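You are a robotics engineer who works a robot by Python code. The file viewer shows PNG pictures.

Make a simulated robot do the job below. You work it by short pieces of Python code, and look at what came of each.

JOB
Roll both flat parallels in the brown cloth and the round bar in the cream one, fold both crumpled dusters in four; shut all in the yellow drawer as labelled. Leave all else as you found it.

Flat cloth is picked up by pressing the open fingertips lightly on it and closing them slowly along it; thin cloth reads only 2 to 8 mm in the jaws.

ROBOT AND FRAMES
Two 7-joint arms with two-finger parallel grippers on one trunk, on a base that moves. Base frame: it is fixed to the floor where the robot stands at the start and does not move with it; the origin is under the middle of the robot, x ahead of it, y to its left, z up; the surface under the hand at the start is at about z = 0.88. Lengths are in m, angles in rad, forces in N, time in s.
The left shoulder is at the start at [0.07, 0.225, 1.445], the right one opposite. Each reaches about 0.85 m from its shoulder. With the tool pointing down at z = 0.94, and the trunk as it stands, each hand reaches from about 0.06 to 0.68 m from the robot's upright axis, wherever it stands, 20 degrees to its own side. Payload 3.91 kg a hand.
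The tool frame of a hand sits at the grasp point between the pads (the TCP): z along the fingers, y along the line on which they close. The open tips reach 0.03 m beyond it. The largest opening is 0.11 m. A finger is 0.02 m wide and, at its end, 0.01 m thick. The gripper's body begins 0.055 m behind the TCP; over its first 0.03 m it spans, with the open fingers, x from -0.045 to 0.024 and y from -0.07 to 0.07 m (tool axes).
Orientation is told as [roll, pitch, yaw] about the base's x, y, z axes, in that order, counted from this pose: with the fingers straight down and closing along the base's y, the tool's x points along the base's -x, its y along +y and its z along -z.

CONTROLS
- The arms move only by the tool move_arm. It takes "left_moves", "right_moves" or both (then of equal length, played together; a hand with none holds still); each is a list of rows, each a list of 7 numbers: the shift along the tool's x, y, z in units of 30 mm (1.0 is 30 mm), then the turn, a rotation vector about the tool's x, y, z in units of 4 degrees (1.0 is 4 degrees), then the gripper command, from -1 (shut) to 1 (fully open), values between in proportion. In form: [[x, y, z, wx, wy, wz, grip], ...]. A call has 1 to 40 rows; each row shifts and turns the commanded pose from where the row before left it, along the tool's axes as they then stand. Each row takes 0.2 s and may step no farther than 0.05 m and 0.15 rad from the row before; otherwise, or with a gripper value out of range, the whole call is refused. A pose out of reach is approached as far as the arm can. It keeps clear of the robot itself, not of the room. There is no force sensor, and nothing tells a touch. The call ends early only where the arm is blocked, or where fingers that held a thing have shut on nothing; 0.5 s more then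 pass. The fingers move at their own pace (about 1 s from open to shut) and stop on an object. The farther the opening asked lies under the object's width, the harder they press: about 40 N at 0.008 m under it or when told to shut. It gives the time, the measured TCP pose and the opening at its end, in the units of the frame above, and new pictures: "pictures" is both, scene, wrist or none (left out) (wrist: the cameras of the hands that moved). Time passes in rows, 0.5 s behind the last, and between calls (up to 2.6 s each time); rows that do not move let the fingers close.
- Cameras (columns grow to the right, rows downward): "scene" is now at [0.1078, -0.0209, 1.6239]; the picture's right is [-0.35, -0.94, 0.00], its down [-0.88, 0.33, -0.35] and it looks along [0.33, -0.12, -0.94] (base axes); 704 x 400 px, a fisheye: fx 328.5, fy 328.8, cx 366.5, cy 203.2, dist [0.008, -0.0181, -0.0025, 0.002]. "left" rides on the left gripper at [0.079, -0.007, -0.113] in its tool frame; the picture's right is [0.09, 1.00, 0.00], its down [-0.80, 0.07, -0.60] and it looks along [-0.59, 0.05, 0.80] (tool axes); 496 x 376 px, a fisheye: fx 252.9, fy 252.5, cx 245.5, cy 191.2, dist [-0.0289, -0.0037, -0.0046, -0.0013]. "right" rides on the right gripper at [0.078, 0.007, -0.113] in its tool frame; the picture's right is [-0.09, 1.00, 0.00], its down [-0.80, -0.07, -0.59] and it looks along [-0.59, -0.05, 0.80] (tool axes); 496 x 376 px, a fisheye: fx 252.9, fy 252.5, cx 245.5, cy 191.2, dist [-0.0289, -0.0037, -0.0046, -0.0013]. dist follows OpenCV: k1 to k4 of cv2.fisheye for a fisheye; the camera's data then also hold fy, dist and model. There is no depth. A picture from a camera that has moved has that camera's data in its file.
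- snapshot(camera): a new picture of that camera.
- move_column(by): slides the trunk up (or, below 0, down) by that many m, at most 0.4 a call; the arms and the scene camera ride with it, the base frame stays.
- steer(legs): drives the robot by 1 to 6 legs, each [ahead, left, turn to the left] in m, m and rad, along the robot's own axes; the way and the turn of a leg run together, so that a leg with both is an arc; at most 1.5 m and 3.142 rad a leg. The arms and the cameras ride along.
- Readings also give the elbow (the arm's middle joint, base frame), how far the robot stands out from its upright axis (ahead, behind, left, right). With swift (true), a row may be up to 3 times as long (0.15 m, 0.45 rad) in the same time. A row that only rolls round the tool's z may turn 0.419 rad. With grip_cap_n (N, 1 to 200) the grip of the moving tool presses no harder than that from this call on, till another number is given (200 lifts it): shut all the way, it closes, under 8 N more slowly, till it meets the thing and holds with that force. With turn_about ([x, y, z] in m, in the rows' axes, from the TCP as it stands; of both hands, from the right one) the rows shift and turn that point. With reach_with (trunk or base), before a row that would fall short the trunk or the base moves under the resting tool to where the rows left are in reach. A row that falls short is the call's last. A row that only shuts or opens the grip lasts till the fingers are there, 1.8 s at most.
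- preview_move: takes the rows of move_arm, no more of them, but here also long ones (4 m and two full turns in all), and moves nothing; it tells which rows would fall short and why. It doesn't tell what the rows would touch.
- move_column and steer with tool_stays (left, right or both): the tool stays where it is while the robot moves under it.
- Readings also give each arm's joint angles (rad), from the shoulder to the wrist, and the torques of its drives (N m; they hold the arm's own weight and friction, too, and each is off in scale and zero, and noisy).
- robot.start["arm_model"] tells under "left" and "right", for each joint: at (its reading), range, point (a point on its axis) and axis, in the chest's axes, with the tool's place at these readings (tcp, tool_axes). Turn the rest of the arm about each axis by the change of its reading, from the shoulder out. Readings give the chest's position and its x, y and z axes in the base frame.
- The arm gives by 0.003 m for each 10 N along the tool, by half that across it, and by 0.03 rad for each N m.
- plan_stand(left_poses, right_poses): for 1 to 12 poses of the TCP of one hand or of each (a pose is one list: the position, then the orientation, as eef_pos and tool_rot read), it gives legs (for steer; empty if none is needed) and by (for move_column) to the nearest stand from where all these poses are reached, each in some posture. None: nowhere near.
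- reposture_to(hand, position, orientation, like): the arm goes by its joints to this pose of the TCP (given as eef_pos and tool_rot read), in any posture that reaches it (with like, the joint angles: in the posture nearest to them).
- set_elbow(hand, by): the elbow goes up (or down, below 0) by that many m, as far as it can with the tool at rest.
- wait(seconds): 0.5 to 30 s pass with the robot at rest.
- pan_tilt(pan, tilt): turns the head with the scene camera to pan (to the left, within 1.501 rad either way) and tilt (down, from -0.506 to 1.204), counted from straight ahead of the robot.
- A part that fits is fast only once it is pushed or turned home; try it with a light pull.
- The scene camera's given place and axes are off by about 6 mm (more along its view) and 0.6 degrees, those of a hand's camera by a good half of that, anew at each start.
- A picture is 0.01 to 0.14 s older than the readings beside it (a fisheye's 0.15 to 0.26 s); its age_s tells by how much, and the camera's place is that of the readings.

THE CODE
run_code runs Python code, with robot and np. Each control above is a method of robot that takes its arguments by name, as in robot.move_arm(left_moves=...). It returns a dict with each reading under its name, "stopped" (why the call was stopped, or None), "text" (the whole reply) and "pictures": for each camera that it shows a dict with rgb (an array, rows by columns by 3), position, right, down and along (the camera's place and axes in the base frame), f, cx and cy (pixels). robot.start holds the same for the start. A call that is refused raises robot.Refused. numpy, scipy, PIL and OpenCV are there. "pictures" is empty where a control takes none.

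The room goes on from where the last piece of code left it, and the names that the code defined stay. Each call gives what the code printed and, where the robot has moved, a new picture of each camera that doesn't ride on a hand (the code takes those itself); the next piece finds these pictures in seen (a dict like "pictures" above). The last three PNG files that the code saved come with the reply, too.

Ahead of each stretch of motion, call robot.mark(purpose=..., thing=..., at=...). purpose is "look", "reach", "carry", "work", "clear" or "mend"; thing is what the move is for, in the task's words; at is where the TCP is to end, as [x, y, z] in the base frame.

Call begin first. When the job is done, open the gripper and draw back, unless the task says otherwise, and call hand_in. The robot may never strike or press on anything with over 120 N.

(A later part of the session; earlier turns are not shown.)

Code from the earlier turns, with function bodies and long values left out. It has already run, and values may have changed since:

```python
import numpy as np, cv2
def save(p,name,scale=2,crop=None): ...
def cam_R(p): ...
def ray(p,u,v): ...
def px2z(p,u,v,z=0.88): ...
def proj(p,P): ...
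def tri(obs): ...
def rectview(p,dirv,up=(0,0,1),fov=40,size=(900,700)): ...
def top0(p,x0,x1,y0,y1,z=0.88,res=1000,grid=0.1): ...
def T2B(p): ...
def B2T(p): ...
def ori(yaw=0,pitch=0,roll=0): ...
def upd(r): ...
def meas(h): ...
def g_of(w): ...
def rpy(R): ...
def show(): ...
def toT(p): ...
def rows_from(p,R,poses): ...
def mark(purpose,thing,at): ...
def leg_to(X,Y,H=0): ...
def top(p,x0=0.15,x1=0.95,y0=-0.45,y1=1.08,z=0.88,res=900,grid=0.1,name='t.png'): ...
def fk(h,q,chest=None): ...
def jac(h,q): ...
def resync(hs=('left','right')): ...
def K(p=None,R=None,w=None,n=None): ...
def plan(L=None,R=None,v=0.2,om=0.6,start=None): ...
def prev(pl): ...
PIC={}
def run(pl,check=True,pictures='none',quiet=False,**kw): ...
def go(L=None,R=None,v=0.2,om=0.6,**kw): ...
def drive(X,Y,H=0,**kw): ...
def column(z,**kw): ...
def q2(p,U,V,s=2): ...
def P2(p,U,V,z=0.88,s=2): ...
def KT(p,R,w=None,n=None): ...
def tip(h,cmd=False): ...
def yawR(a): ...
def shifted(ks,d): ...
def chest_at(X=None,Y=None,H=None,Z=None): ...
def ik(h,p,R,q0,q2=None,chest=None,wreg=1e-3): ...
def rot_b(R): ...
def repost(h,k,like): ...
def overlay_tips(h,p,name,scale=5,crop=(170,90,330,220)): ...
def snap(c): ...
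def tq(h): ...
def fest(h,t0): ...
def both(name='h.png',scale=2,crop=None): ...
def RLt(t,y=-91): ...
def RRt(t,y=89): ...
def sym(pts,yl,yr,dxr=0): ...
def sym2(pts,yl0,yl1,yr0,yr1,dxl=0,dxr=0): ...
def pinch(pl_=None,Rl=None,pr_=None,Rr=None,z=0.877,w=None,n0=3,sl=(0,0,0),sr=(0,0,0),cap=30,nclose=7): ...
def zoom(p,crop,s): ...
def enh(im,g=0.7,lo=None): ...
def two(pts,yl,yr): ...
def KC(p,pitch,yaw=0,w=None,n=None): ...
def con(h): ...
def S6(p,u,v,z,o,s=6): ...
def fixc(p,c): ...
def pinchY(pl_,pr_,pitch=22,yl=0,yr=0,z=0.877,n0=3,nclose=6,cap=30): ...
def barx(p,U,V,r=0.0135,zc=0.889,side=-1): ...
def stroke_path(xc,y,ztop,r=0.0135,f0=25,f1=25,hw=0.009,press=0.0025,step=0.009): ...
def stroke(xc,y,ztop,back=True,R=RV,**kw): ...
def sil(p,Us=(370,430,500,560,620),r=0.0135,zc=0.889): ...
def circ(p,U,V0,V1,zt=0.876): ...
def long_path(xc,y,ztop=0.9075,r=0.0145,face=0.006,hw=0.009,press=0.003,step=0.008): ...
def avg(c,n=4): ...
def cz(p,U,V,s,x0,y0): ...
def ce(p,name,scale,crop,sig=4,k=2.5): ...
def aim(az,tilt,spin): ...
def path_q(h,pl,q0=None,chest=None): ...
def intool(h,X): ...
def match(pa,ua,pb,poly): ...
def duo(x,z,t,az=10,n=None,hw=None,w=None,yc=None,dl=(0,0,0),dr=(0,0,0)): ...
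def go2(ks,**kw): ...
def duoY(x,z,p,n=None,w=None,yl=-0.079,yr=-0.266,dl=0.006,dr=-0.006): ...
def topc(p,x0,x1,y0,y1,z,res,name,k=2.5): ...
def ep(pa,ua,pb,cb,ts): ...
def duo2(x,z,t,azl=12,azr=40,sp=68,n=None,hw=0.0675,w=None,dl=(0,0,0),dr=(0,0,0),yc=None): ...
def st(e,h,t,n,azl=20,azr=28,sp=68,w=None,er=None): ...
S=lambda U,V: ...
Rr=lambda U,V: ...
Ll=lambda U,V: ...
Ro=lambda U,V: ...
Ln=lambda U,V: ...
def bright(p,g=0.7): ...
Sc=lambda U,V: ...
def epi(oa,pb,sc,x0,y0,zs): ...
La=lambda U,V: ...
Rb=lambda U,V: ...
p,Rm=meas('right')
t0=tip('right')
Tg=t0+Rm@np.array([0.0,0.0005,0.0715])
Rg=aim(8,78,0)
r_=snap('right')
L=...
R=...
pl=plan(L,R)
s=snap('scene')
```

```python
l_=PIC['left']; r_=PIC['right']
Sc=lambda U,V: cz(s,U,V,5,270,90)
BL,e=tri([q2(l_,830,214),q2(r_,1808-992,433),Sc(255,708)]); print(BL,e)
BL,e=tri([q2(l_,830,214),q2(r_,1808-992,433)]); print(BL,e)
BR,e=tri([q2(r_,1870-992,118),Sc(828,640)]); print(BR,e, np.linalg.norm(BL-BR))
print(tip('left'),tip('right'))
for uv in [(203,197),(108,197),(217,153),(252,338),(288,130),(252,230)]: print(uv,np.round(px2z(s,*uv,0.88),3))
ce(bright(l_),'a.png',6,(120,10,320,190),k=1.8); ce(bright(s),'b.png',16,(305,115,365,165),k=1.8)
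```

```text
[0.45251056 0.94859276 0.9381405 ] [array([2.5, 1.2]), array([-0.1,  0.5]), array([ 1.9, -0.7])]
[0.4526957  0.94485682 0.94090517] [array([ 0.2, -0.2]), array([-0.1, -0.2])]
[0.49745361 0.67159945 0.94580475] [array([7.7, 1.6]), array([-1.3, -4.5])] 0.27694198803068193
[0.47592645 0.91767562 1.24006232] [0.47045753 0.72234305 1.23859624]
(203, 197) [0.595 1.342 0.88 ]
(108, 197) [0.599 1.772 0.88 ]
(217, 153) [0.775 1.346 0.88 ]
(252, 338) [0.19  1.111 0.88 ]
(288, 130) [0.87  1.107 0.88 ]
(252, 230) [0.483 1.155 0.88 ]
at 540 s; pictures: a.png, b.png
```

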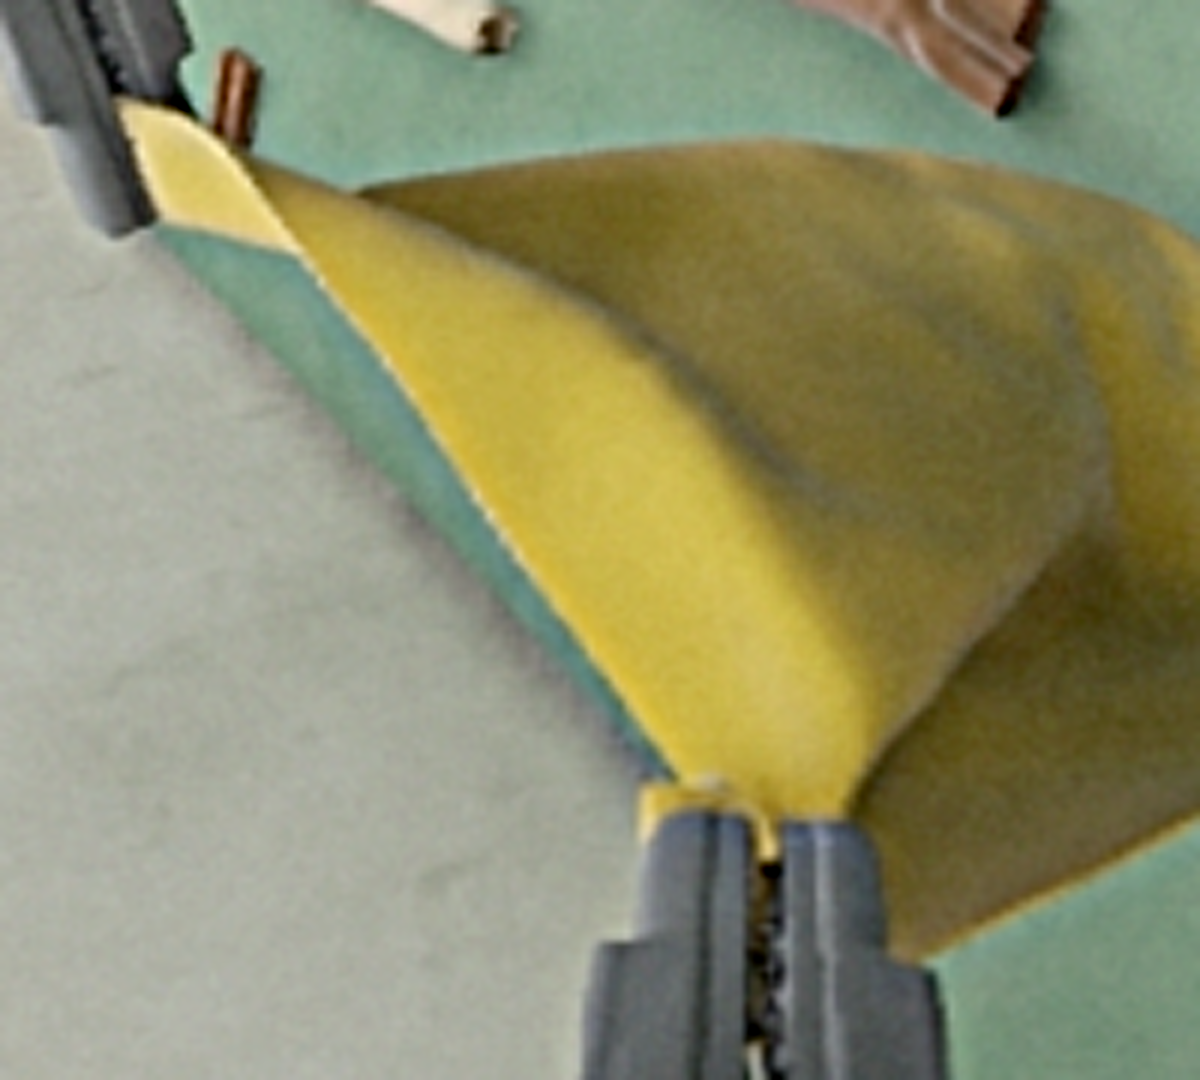

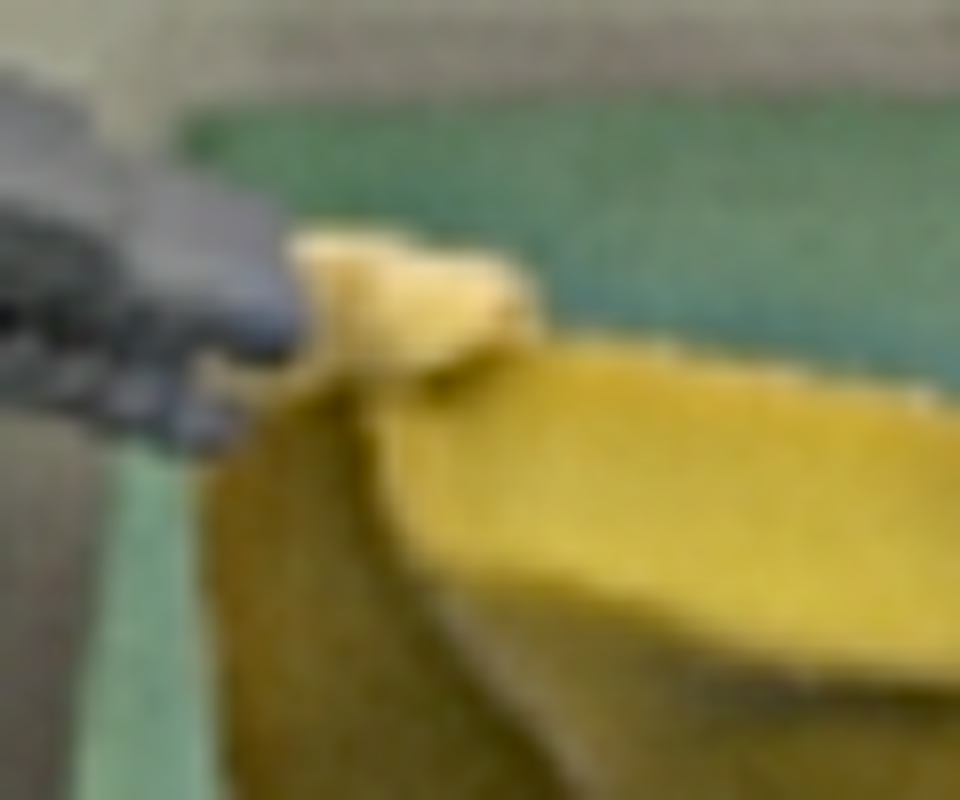

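```python
go([KT((0.475,0.942,1.235),aim(-68,50,88),n=6)],[KT((0.475,0.700,1.233),aim(12,70,90),n=6)])
s=snap('scene'); both('h.png'); ce(bright(s),'c.png',5,(270,90,480,290),k=1.8); print(tip('left')-tip('right'))
```

```text
left err mm [ 0.3 -3.8 -0.3] rot 1.44 w 0.0021 tq [13.51, 10.03, 8.73, -2.2, -0.05, -1.74, 0.02]
right err mm [0.1 5.2 0.6] rot 0.74 w 0.0018 tq [5.31, 6.43, 10.99, 7.4, 2.68, -0.56, -0.12]
[0.0000418  0.23213073 0.00157552]
at 543 s; pictures: scene, h.png, c.png
```

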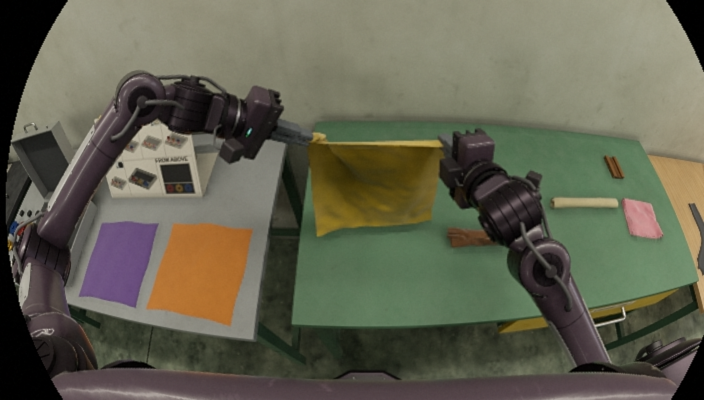

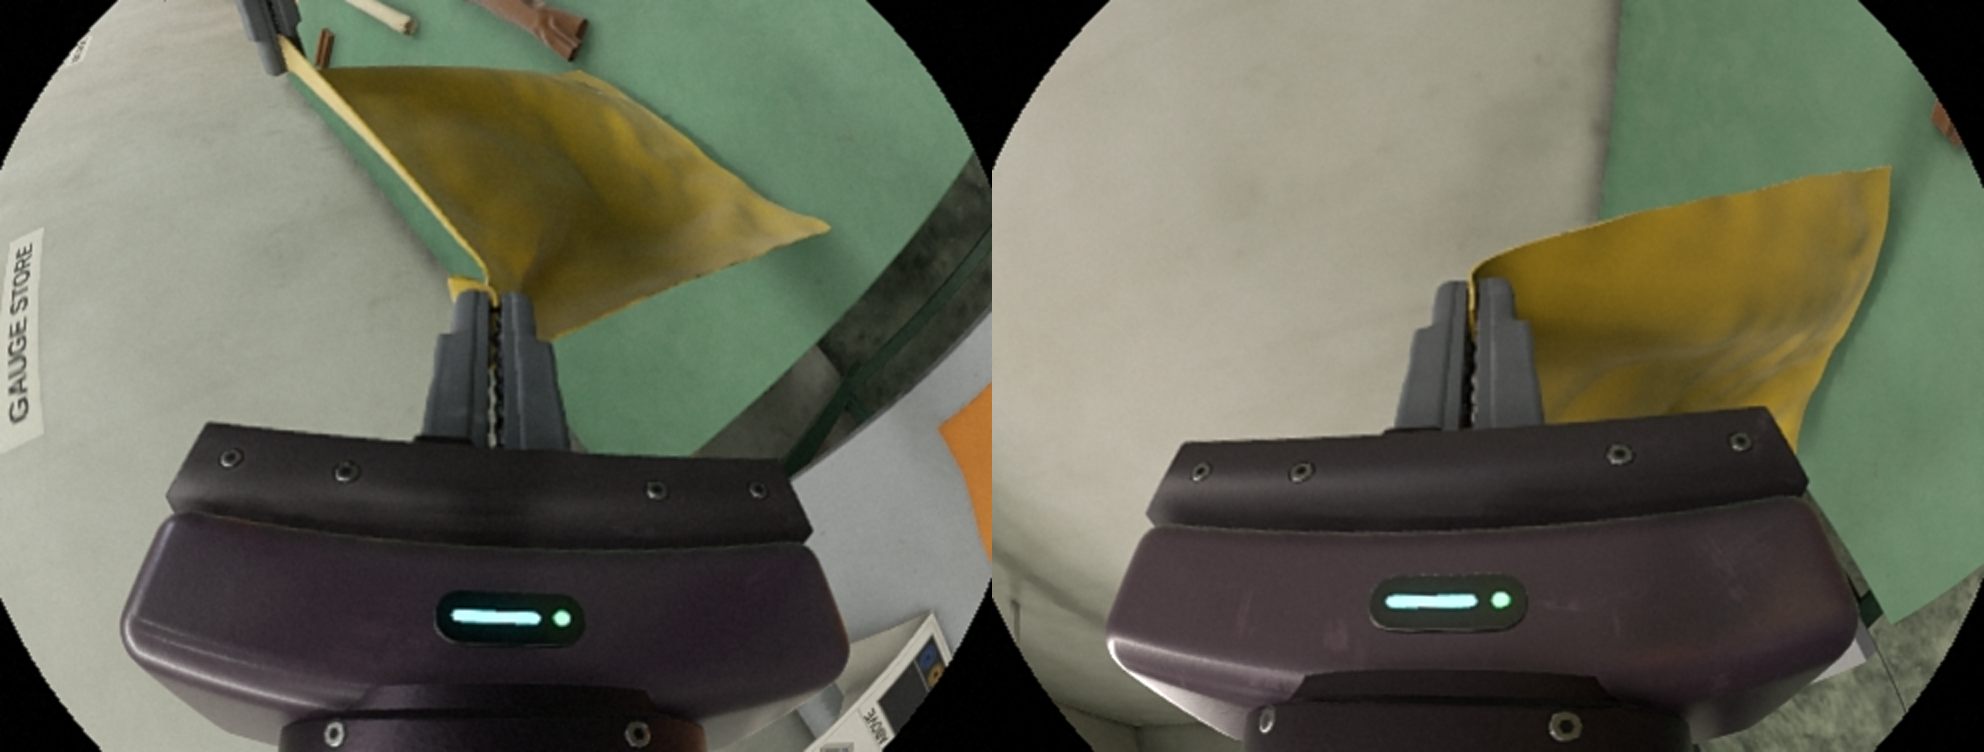

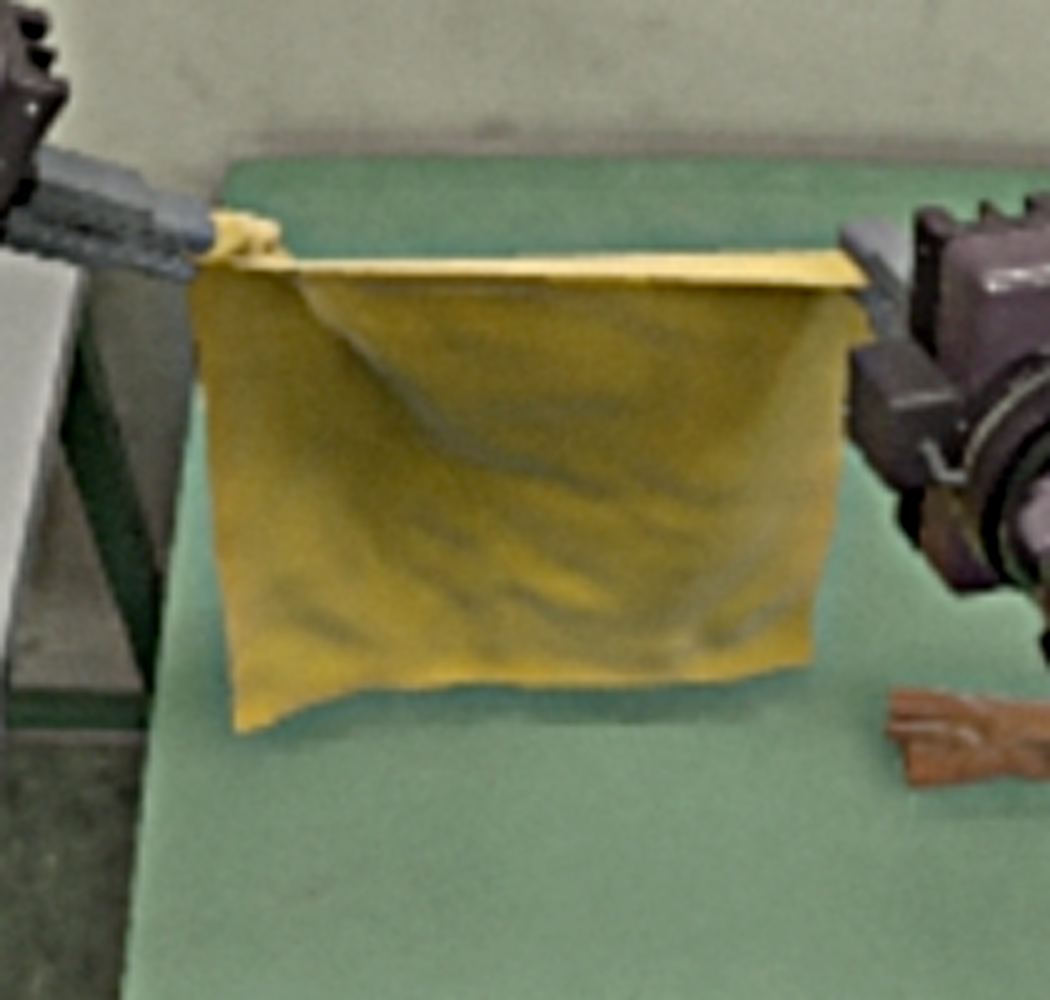

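```python
l_=avg('left',6); s=avg('scene',8); r_=avg('right',4)
ce(bright(l_,0.8),'a.png',14,(210,115,290,185),k=1.8); ce(bright(s,0.9),'b.png',20,(298,122,348,162),k=2)
Sc=lambda U,V: cz(s,U,V,5,270,90)
BLs=px2z(*Sc(238,733),0.94); BRs=px2z(*Sc(810,662),0.94); print(BLs,BRs)
print(tri([q2(l_,578,70),q2(r_,1890-992,167)])); print(tri([q2(l_,829,228),Sc(238,733)]))
```

```text
[0.43571663 0.96019779 0.94      ] [0.47507713 0.67873975 0.94      ]
(array([0.48734906, 0.67531028, 0.93322781]), [array([-2.4,  2.7]), array([4.4, 3.3])])
(array([0.4501952 , 0.96075491, 0.91858032]), [array([2.5, 0.3]), array([ 1.3, -1.1])])
at 543 s; pictures: a.png, b.png
```

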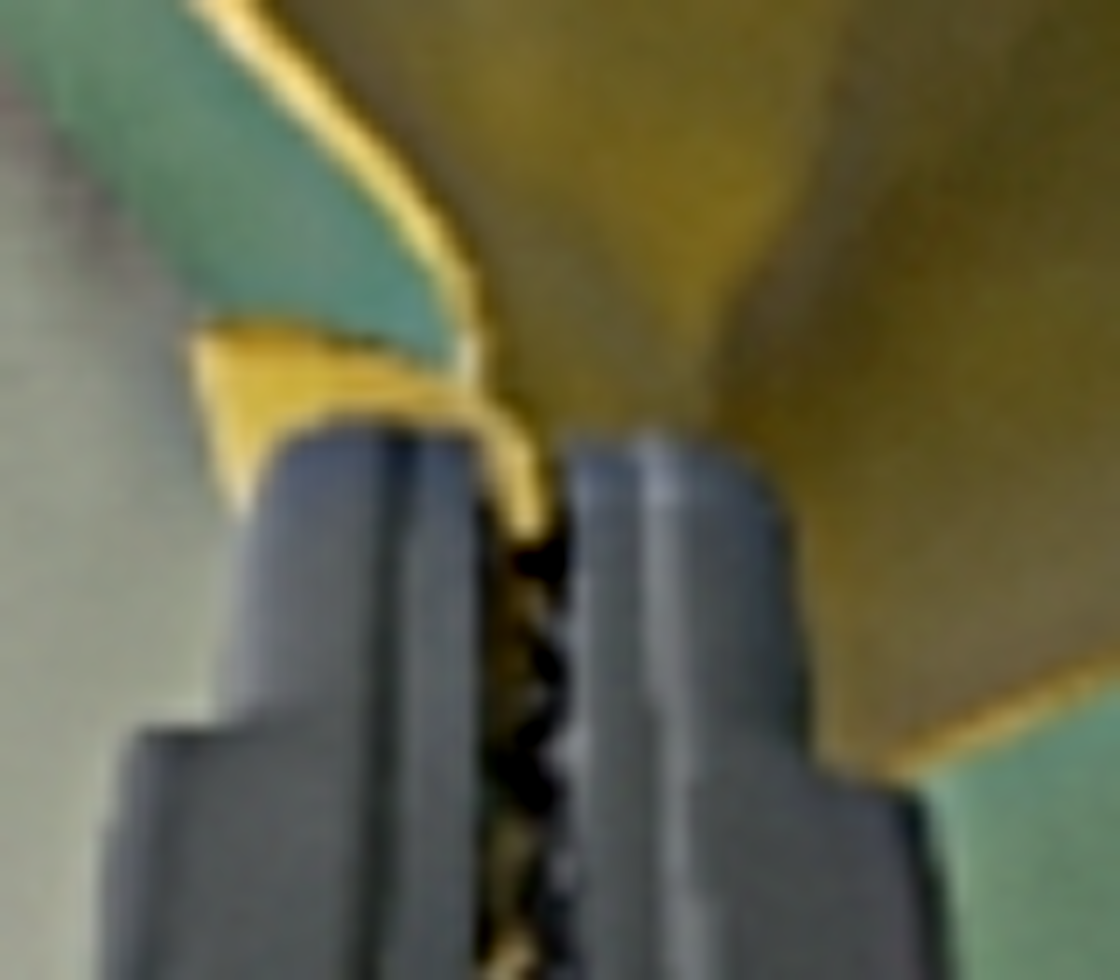

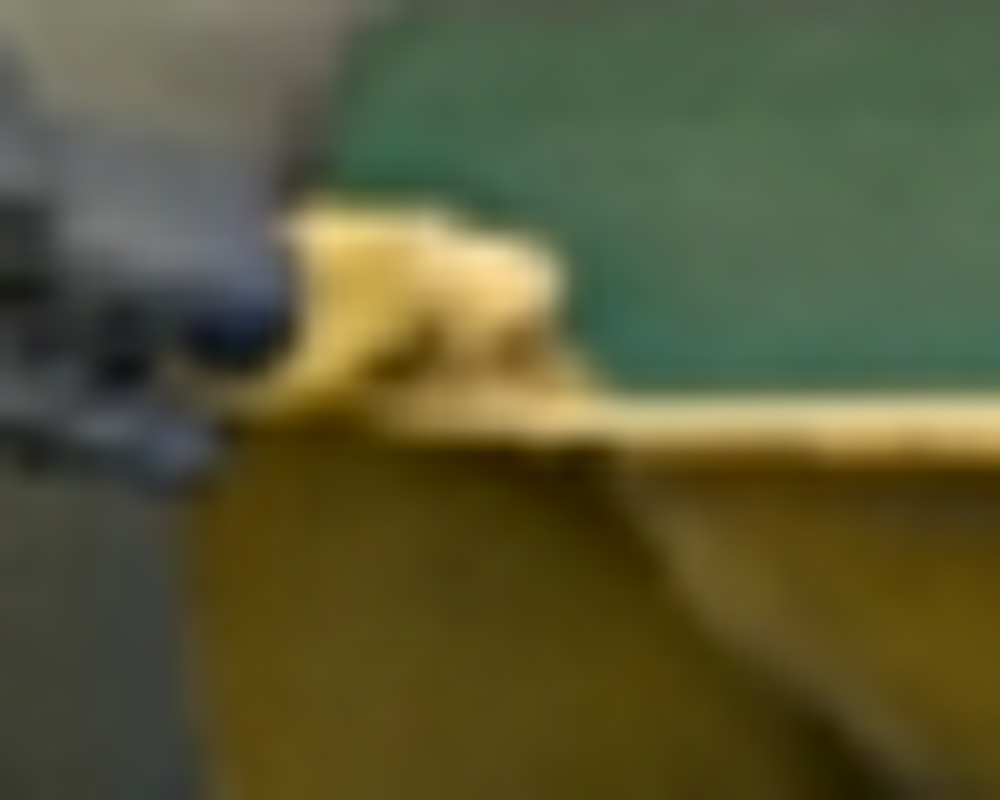

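```python
mark('mend','yellow duster: draw the caught loop out of the left jaws',(0.467,0.975,1.254))
go([K(n=2),KT((0.475,0.950,1.235),aim(-68,52,88),n=4)],grip_cap_n=8)
print(tip('left')-tip('right'))
l_=avg('left',3); s=avg('scene',4); ce(bright(l_,0.8),'a.png',14,(210,115,290,185),k=1.8); ce(bright(s,0.9),'b.png',20,(294,122,344,162),k=2)
```

```text
left err mm [ 0.7  2.9 -0.6] rot 0.23 w 0.0021 tq [14.34, 2.99, 8.08, 1.81, 1.42, 0.43, 0.04]
[0.00033054 0.25256201 0.00092689]
at 546 s; pictures: scene, a.png, b.png
```

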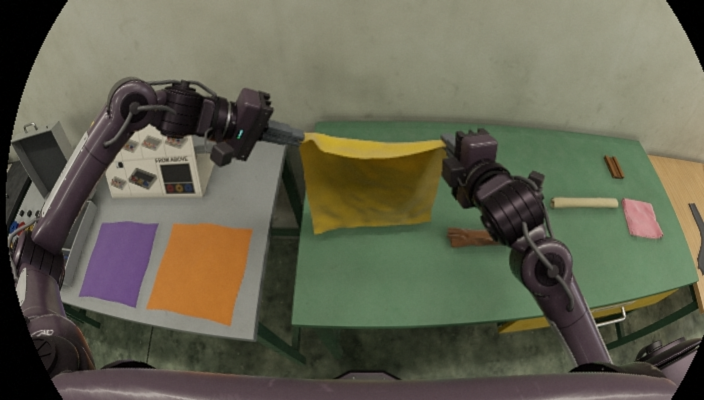

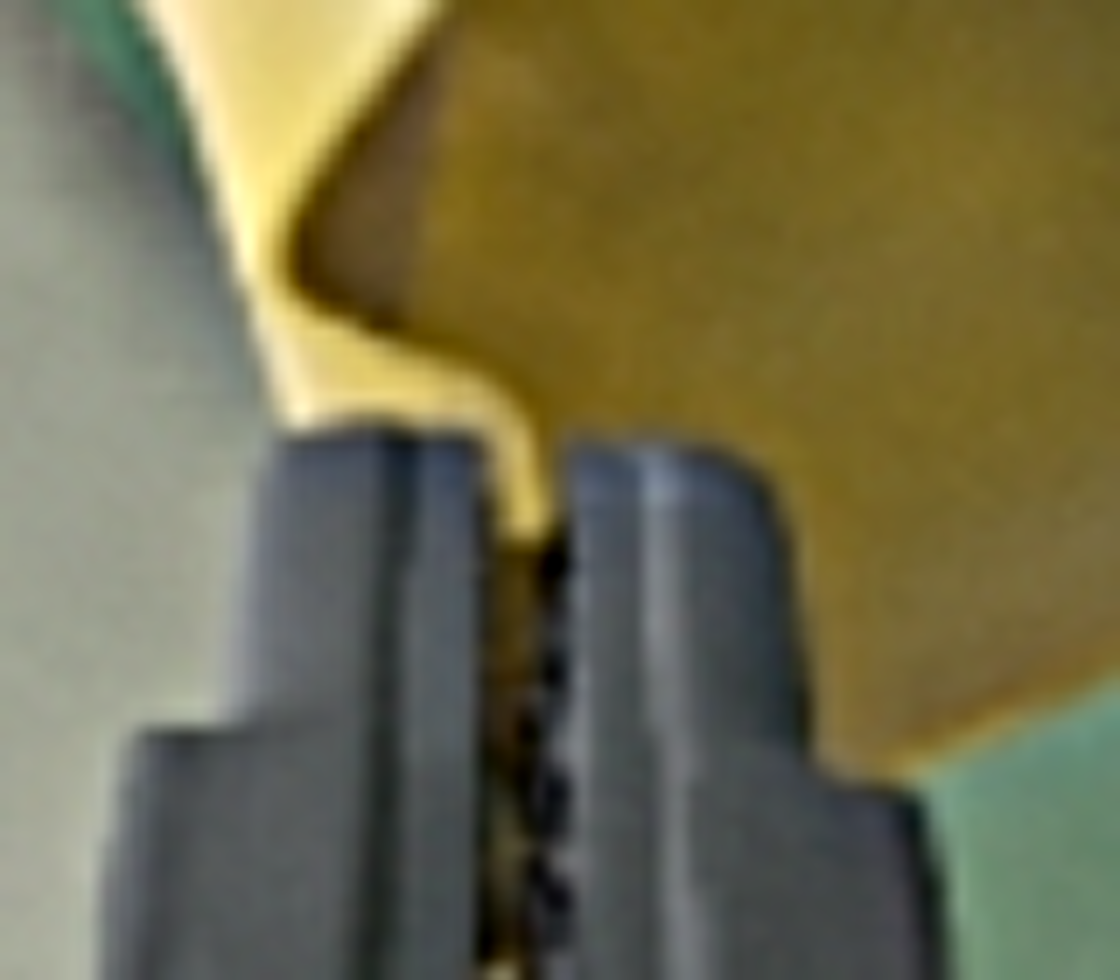

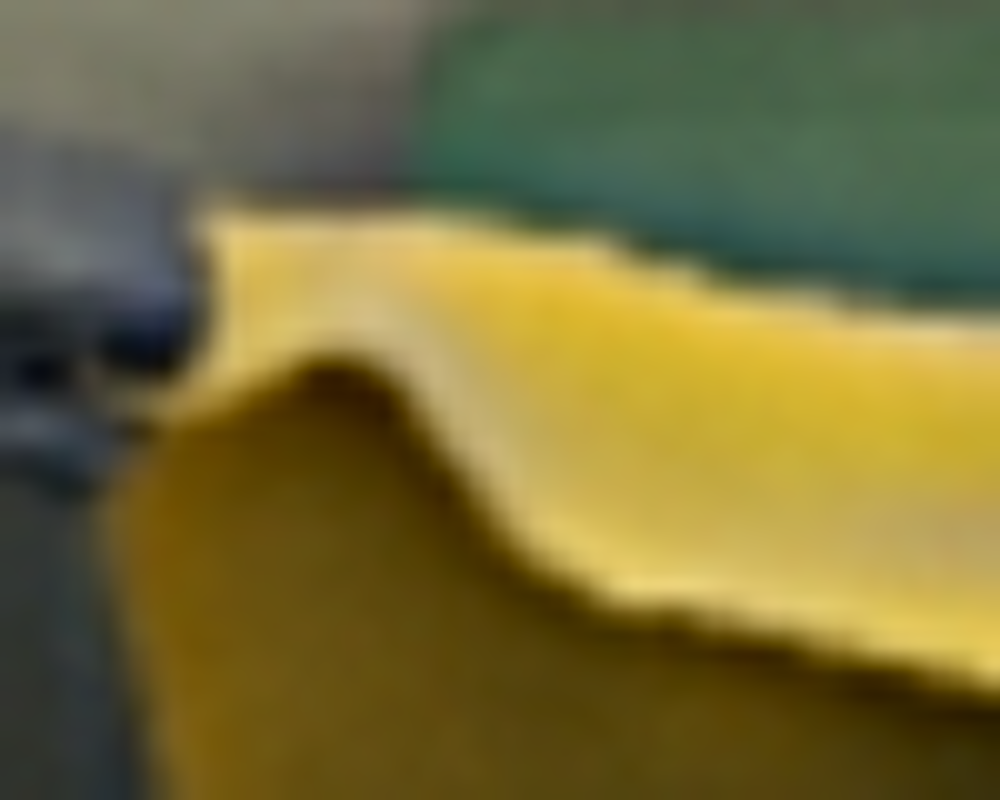

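```python
YC=0.822
def dy(x,z,tl,tr,n=None,azl=-70,azr=12,hl=0.131,hr=0.133,w=None,dl=(0,0,0),dr=(0,0,0)):
    return KT(np.array([x-0.010,YC+hl,z])+dl,aim(azl,tl,90),w,n),KT(np.array([x,YC-hr,z])+dr,aim(azr,tr,90),w,n)
X0=0.405
ks=[dy(0.45,1.225,52,66,3),dy(X0,1.205,52,60,4),dy(X0+0.005,1.185,52,60,2),dy(X0+0.055,1.15,52,62,4),dy(X0+0.185,1.035,52,62,8),dy(X0+0.13,0.99,50,55,5),dy(X0+0.03,0.905,42,42,8,azl=-78)]
pl=plan([k[0] for k in ks],[k[1] for k in ks]); print(len(pl['left']),prev(pl))
```

```text
34 every row is in reach
at 546 s; pictures: scene
```

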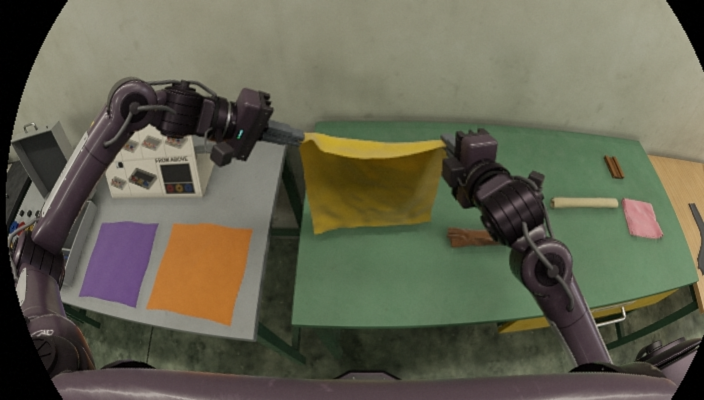

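```python
mark('work','yellow duster: first fold',(X0+0.16,YC,1.05))
go2([dy(0.445,1.228,52,66,4),dy(X0,1.208,52,60,6)],grip_cap_n=30)
s=snap('scene'); l_,r_=both('h.png'); ce(bright(s),'c.png',5,(270,110,480,290),k=1.8); print(tip('left'),tip('right'))
```

```text
left err mm [ 1.4  2.6 -1. ] rot 0.24 w 0.0018 tq [10.05, 5.25, 7.26, 1.7, 1.63, 0.3, 0.04]
right err mm [ 2.2  0.8 -0.2] rot 0.29 w 0.0018 tq [2.28, 2.04, 1.55, 10.4, 0.45, 0.79, -0.12]
[0.39651533 0.95559123 1.20706395] [0.40721047 0.68989199 1.20789893]
at 549 s; pictures: scene, h.png, c.png
```

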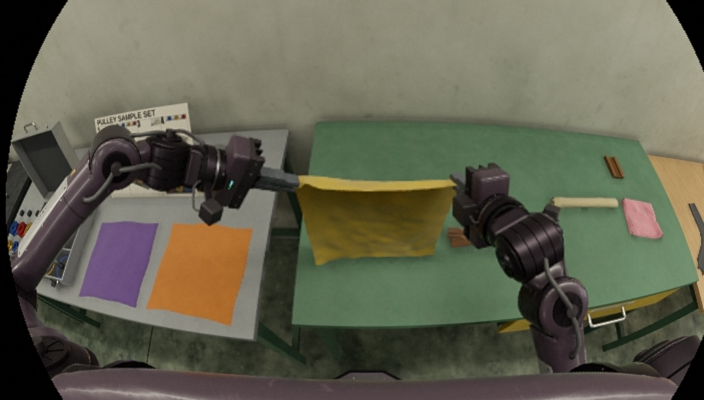

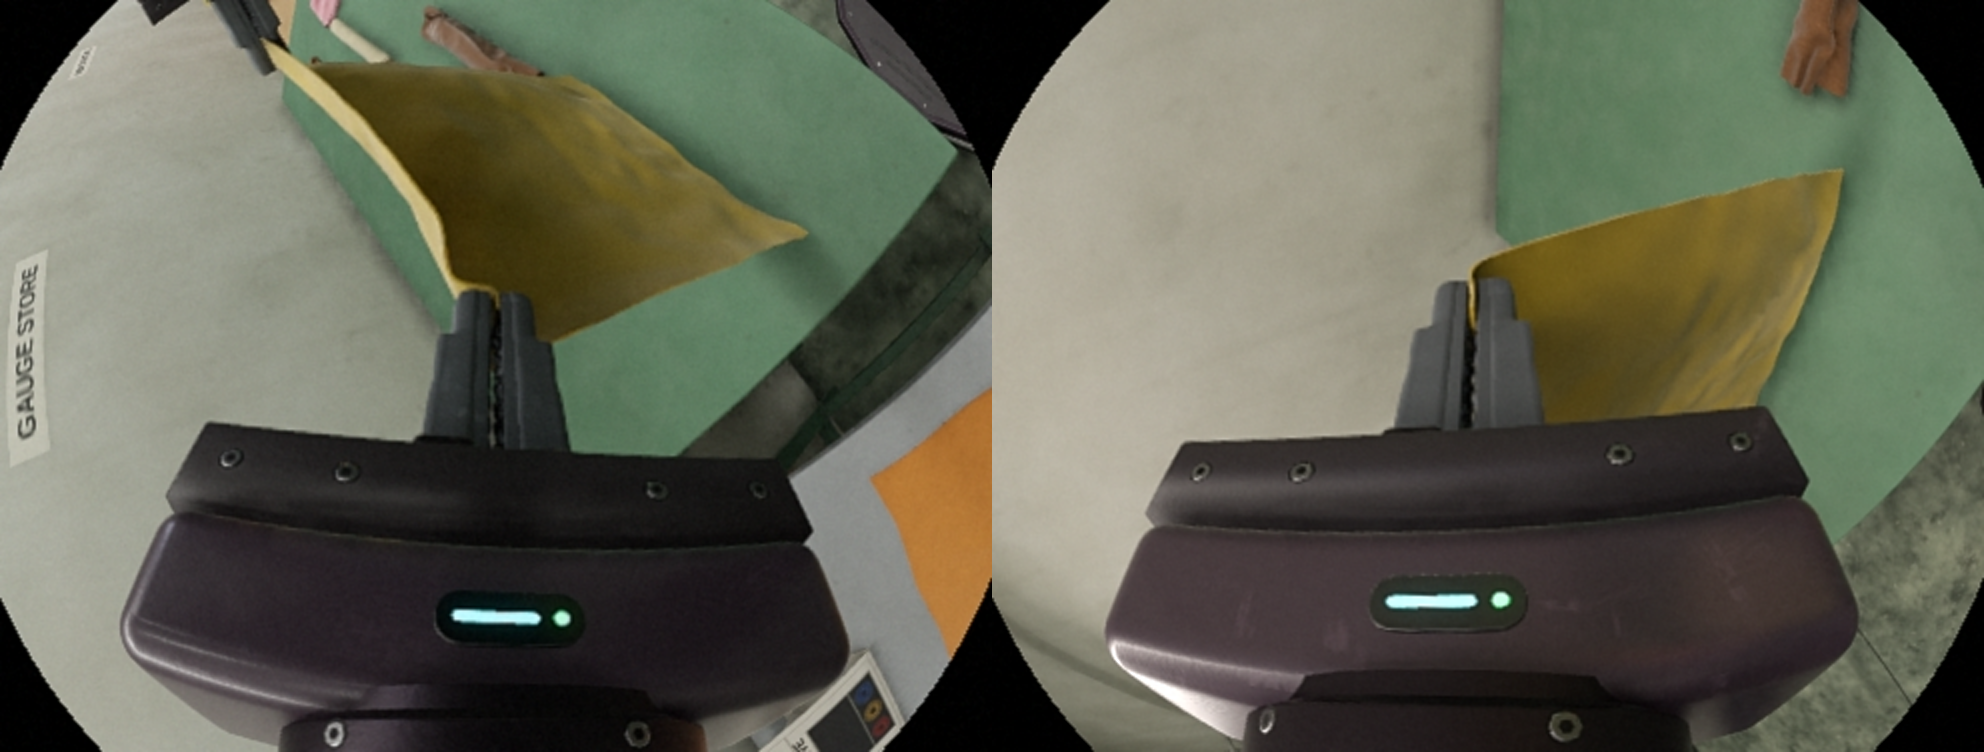

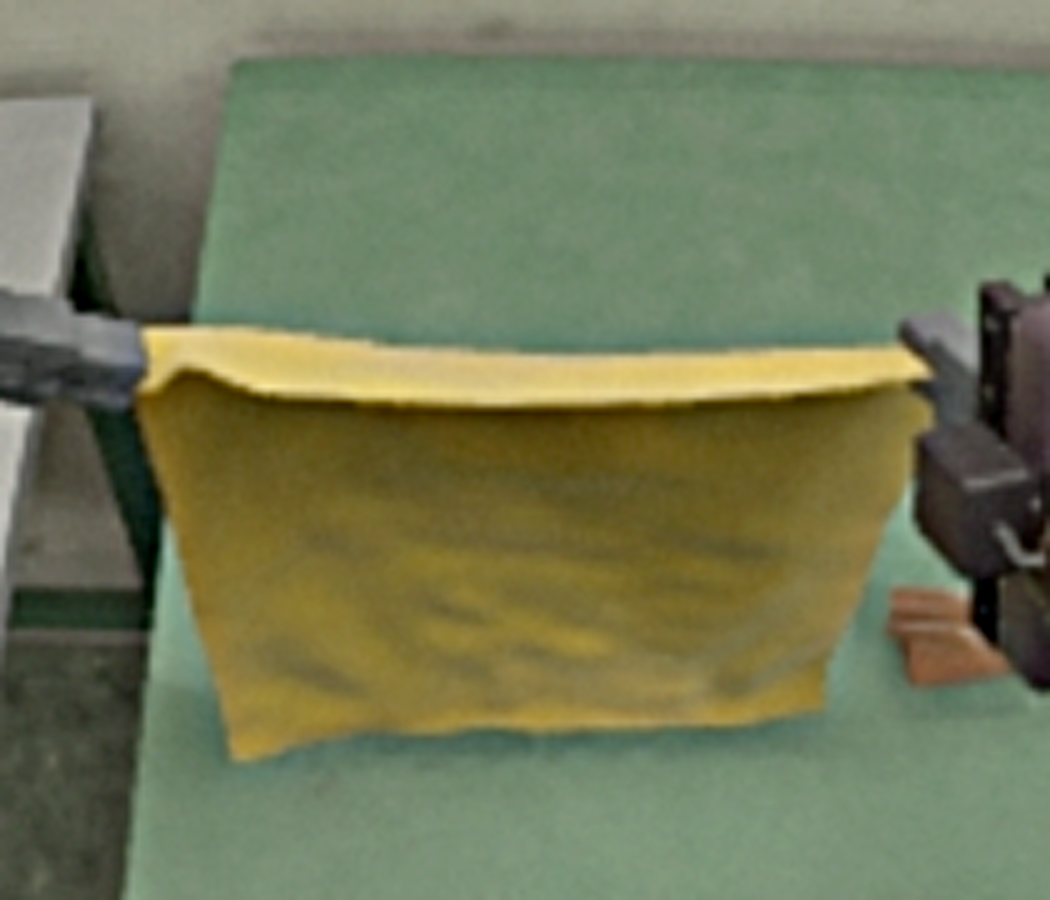

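```python
Sc=lambda U,V: cz(s,U,V,5,270,110)
print(tri([q2(l_,807,233),Sc(235,762)])); print(tri([q2(l_,570,76),q2(r_,1842-992,169)])); print(tri([q2(r_,1842-992,169),Sc(822,708)]))
```

```text
(array([0.38415746, 0.96133504, 0.90476108]), [array([ 0.8, -0.1]), array([ 0.3, -0.5])])
(array([0.41419965, 0.67375775, 0.89958728]), [array([-0.3,  0.5]), array([0.7, 0.4])])
(array([0.41322655, 0.67241173, 0.90280316]), [array([0.9, 0. ]), array([-0.3, -0.5])])
at 549 s; pictures: none, as the robot has not moved
```

```python
go2([dy(X0+0.014,1.188,52,60,2,hl=0.133,hr=0.134),dy(X0+0.062,1.152,52,62,4,hl=0.133,hr=0.134),dy(X0+0.188,1.028,52,62,10,hl=0.133,hr=0.134)])
s=snap('scene'); l_,r_=both('h.png'); topc(s,0.33,0.70,0.60,1.04,0.878,2400,'c.png',k=1.8); print(tip('left'),tip('right'))
```

```text
left err mm [ 1.4  1.  -1.8] rot 0.22 w 0.0018 tq [17.92, 2.56, 6.18, 3.78, 0.81, 0.64, 0.12]
right err mm [ 0.9 -1.2  0.4] rot 0.19 w 0.0018 tq [8.56, 1.51, 2.38, 11.82, 0.45, 0.71, -0.15]
[0.58441961 0.95597784 1.02626399] [0.59387068 0.68687143 1.0284661 ]
at 555 s; pictures: scene, h.png, c.png
```

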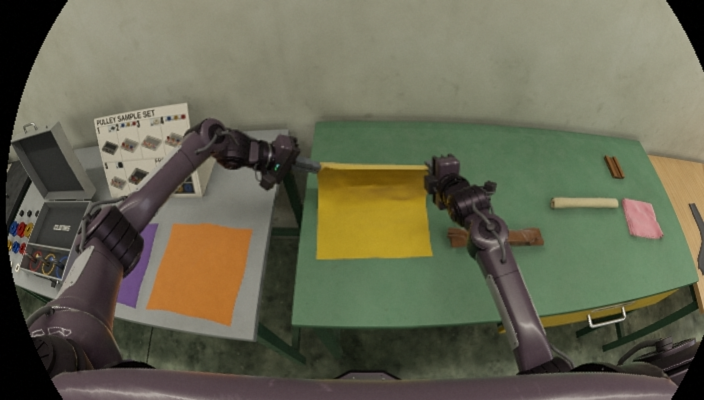

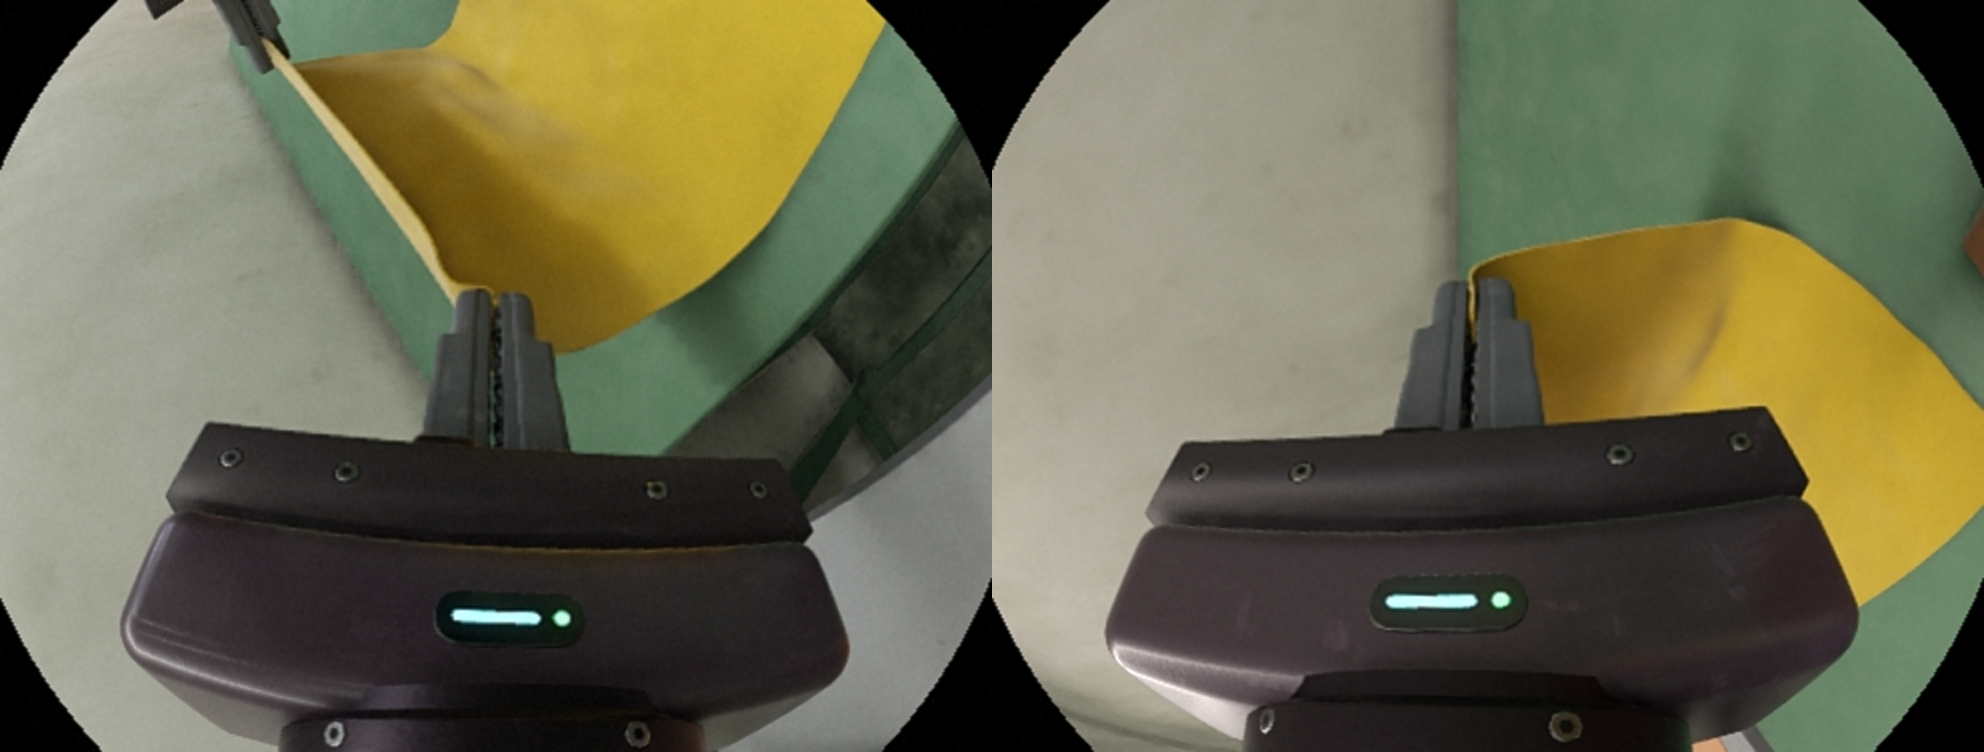

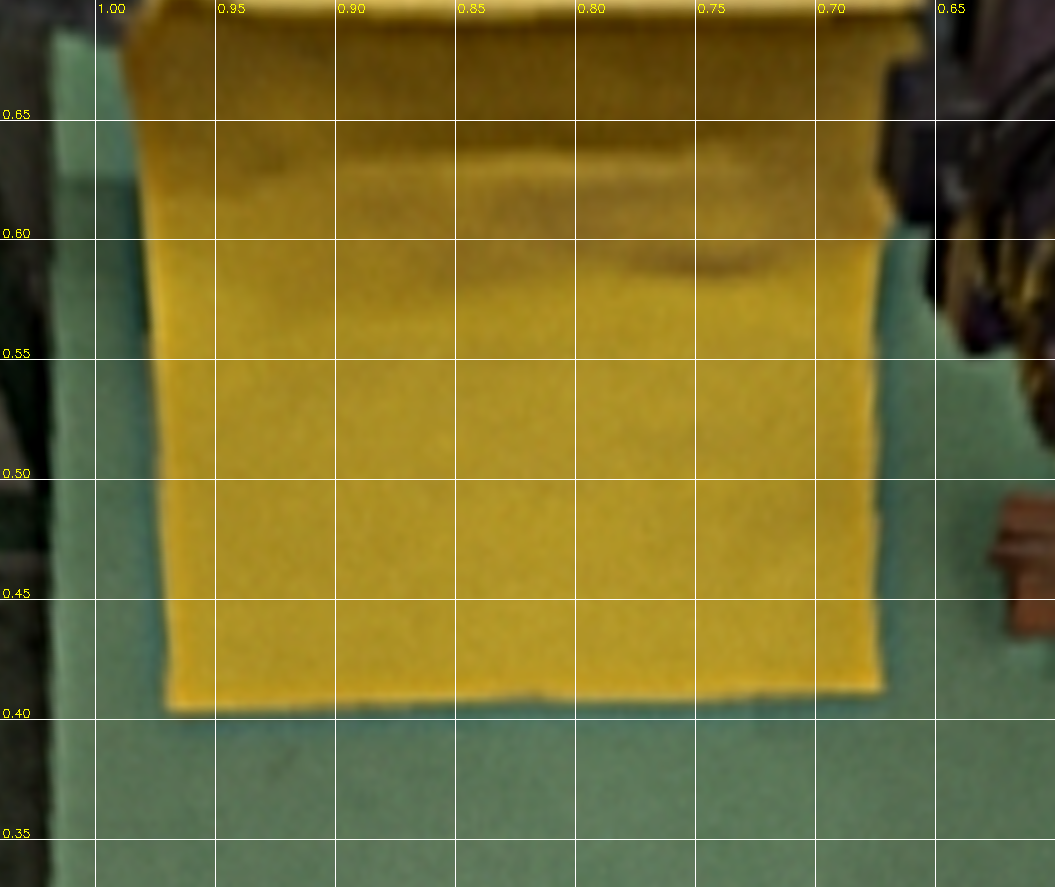

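```python
TL=np.array([0.423,0.953,0.88]); TR=np.array([0.441,0.684,0.88])
def ry(e,h,tl,tr,n,azl=-75,azr=12,w=None): return KT(TL+[e,0,h],aim(azl,tl,90),w,n),KT(TR+[e,0,h],aim(azr,tr,90),w,n)
mark('work','yellow duster: first fold',(0.42,0.82,0.925))
go2([ry(0.10,0.122,50,57,4,-72),ry(0.06,0.083,47,51,4,-74),ry(0.031,0.05,44,46,4,-77),ry(0.010,0.026,41,42,4,-80)])
s=avg('scene',3); l_,r_=both('h.png'); topc(s,0.33,0.70,0.60,1.04,0.88,2400,'c.png',k=1.8); print(tip('left'),tip('right'))
```

```text
left err mm [ 0.8  2.2 -0.5] rot 0.34 w 0.0018 tq [14.22, 3.6, 5.9, 3.47, 0.4, 0.59, 0.03]
right err mm [ 0.2 -1.   0.2] rot 0.28 w 0.0018 tq [5.1, 2.2, 1.81, 11.0, 0.38, 0.59, -0.13]
[0.43373014 0.95507955 0.90556562] [0.45128827 0.68311678 0.90628536]
at 559 s; pictures: scene, h.png, c.png
```

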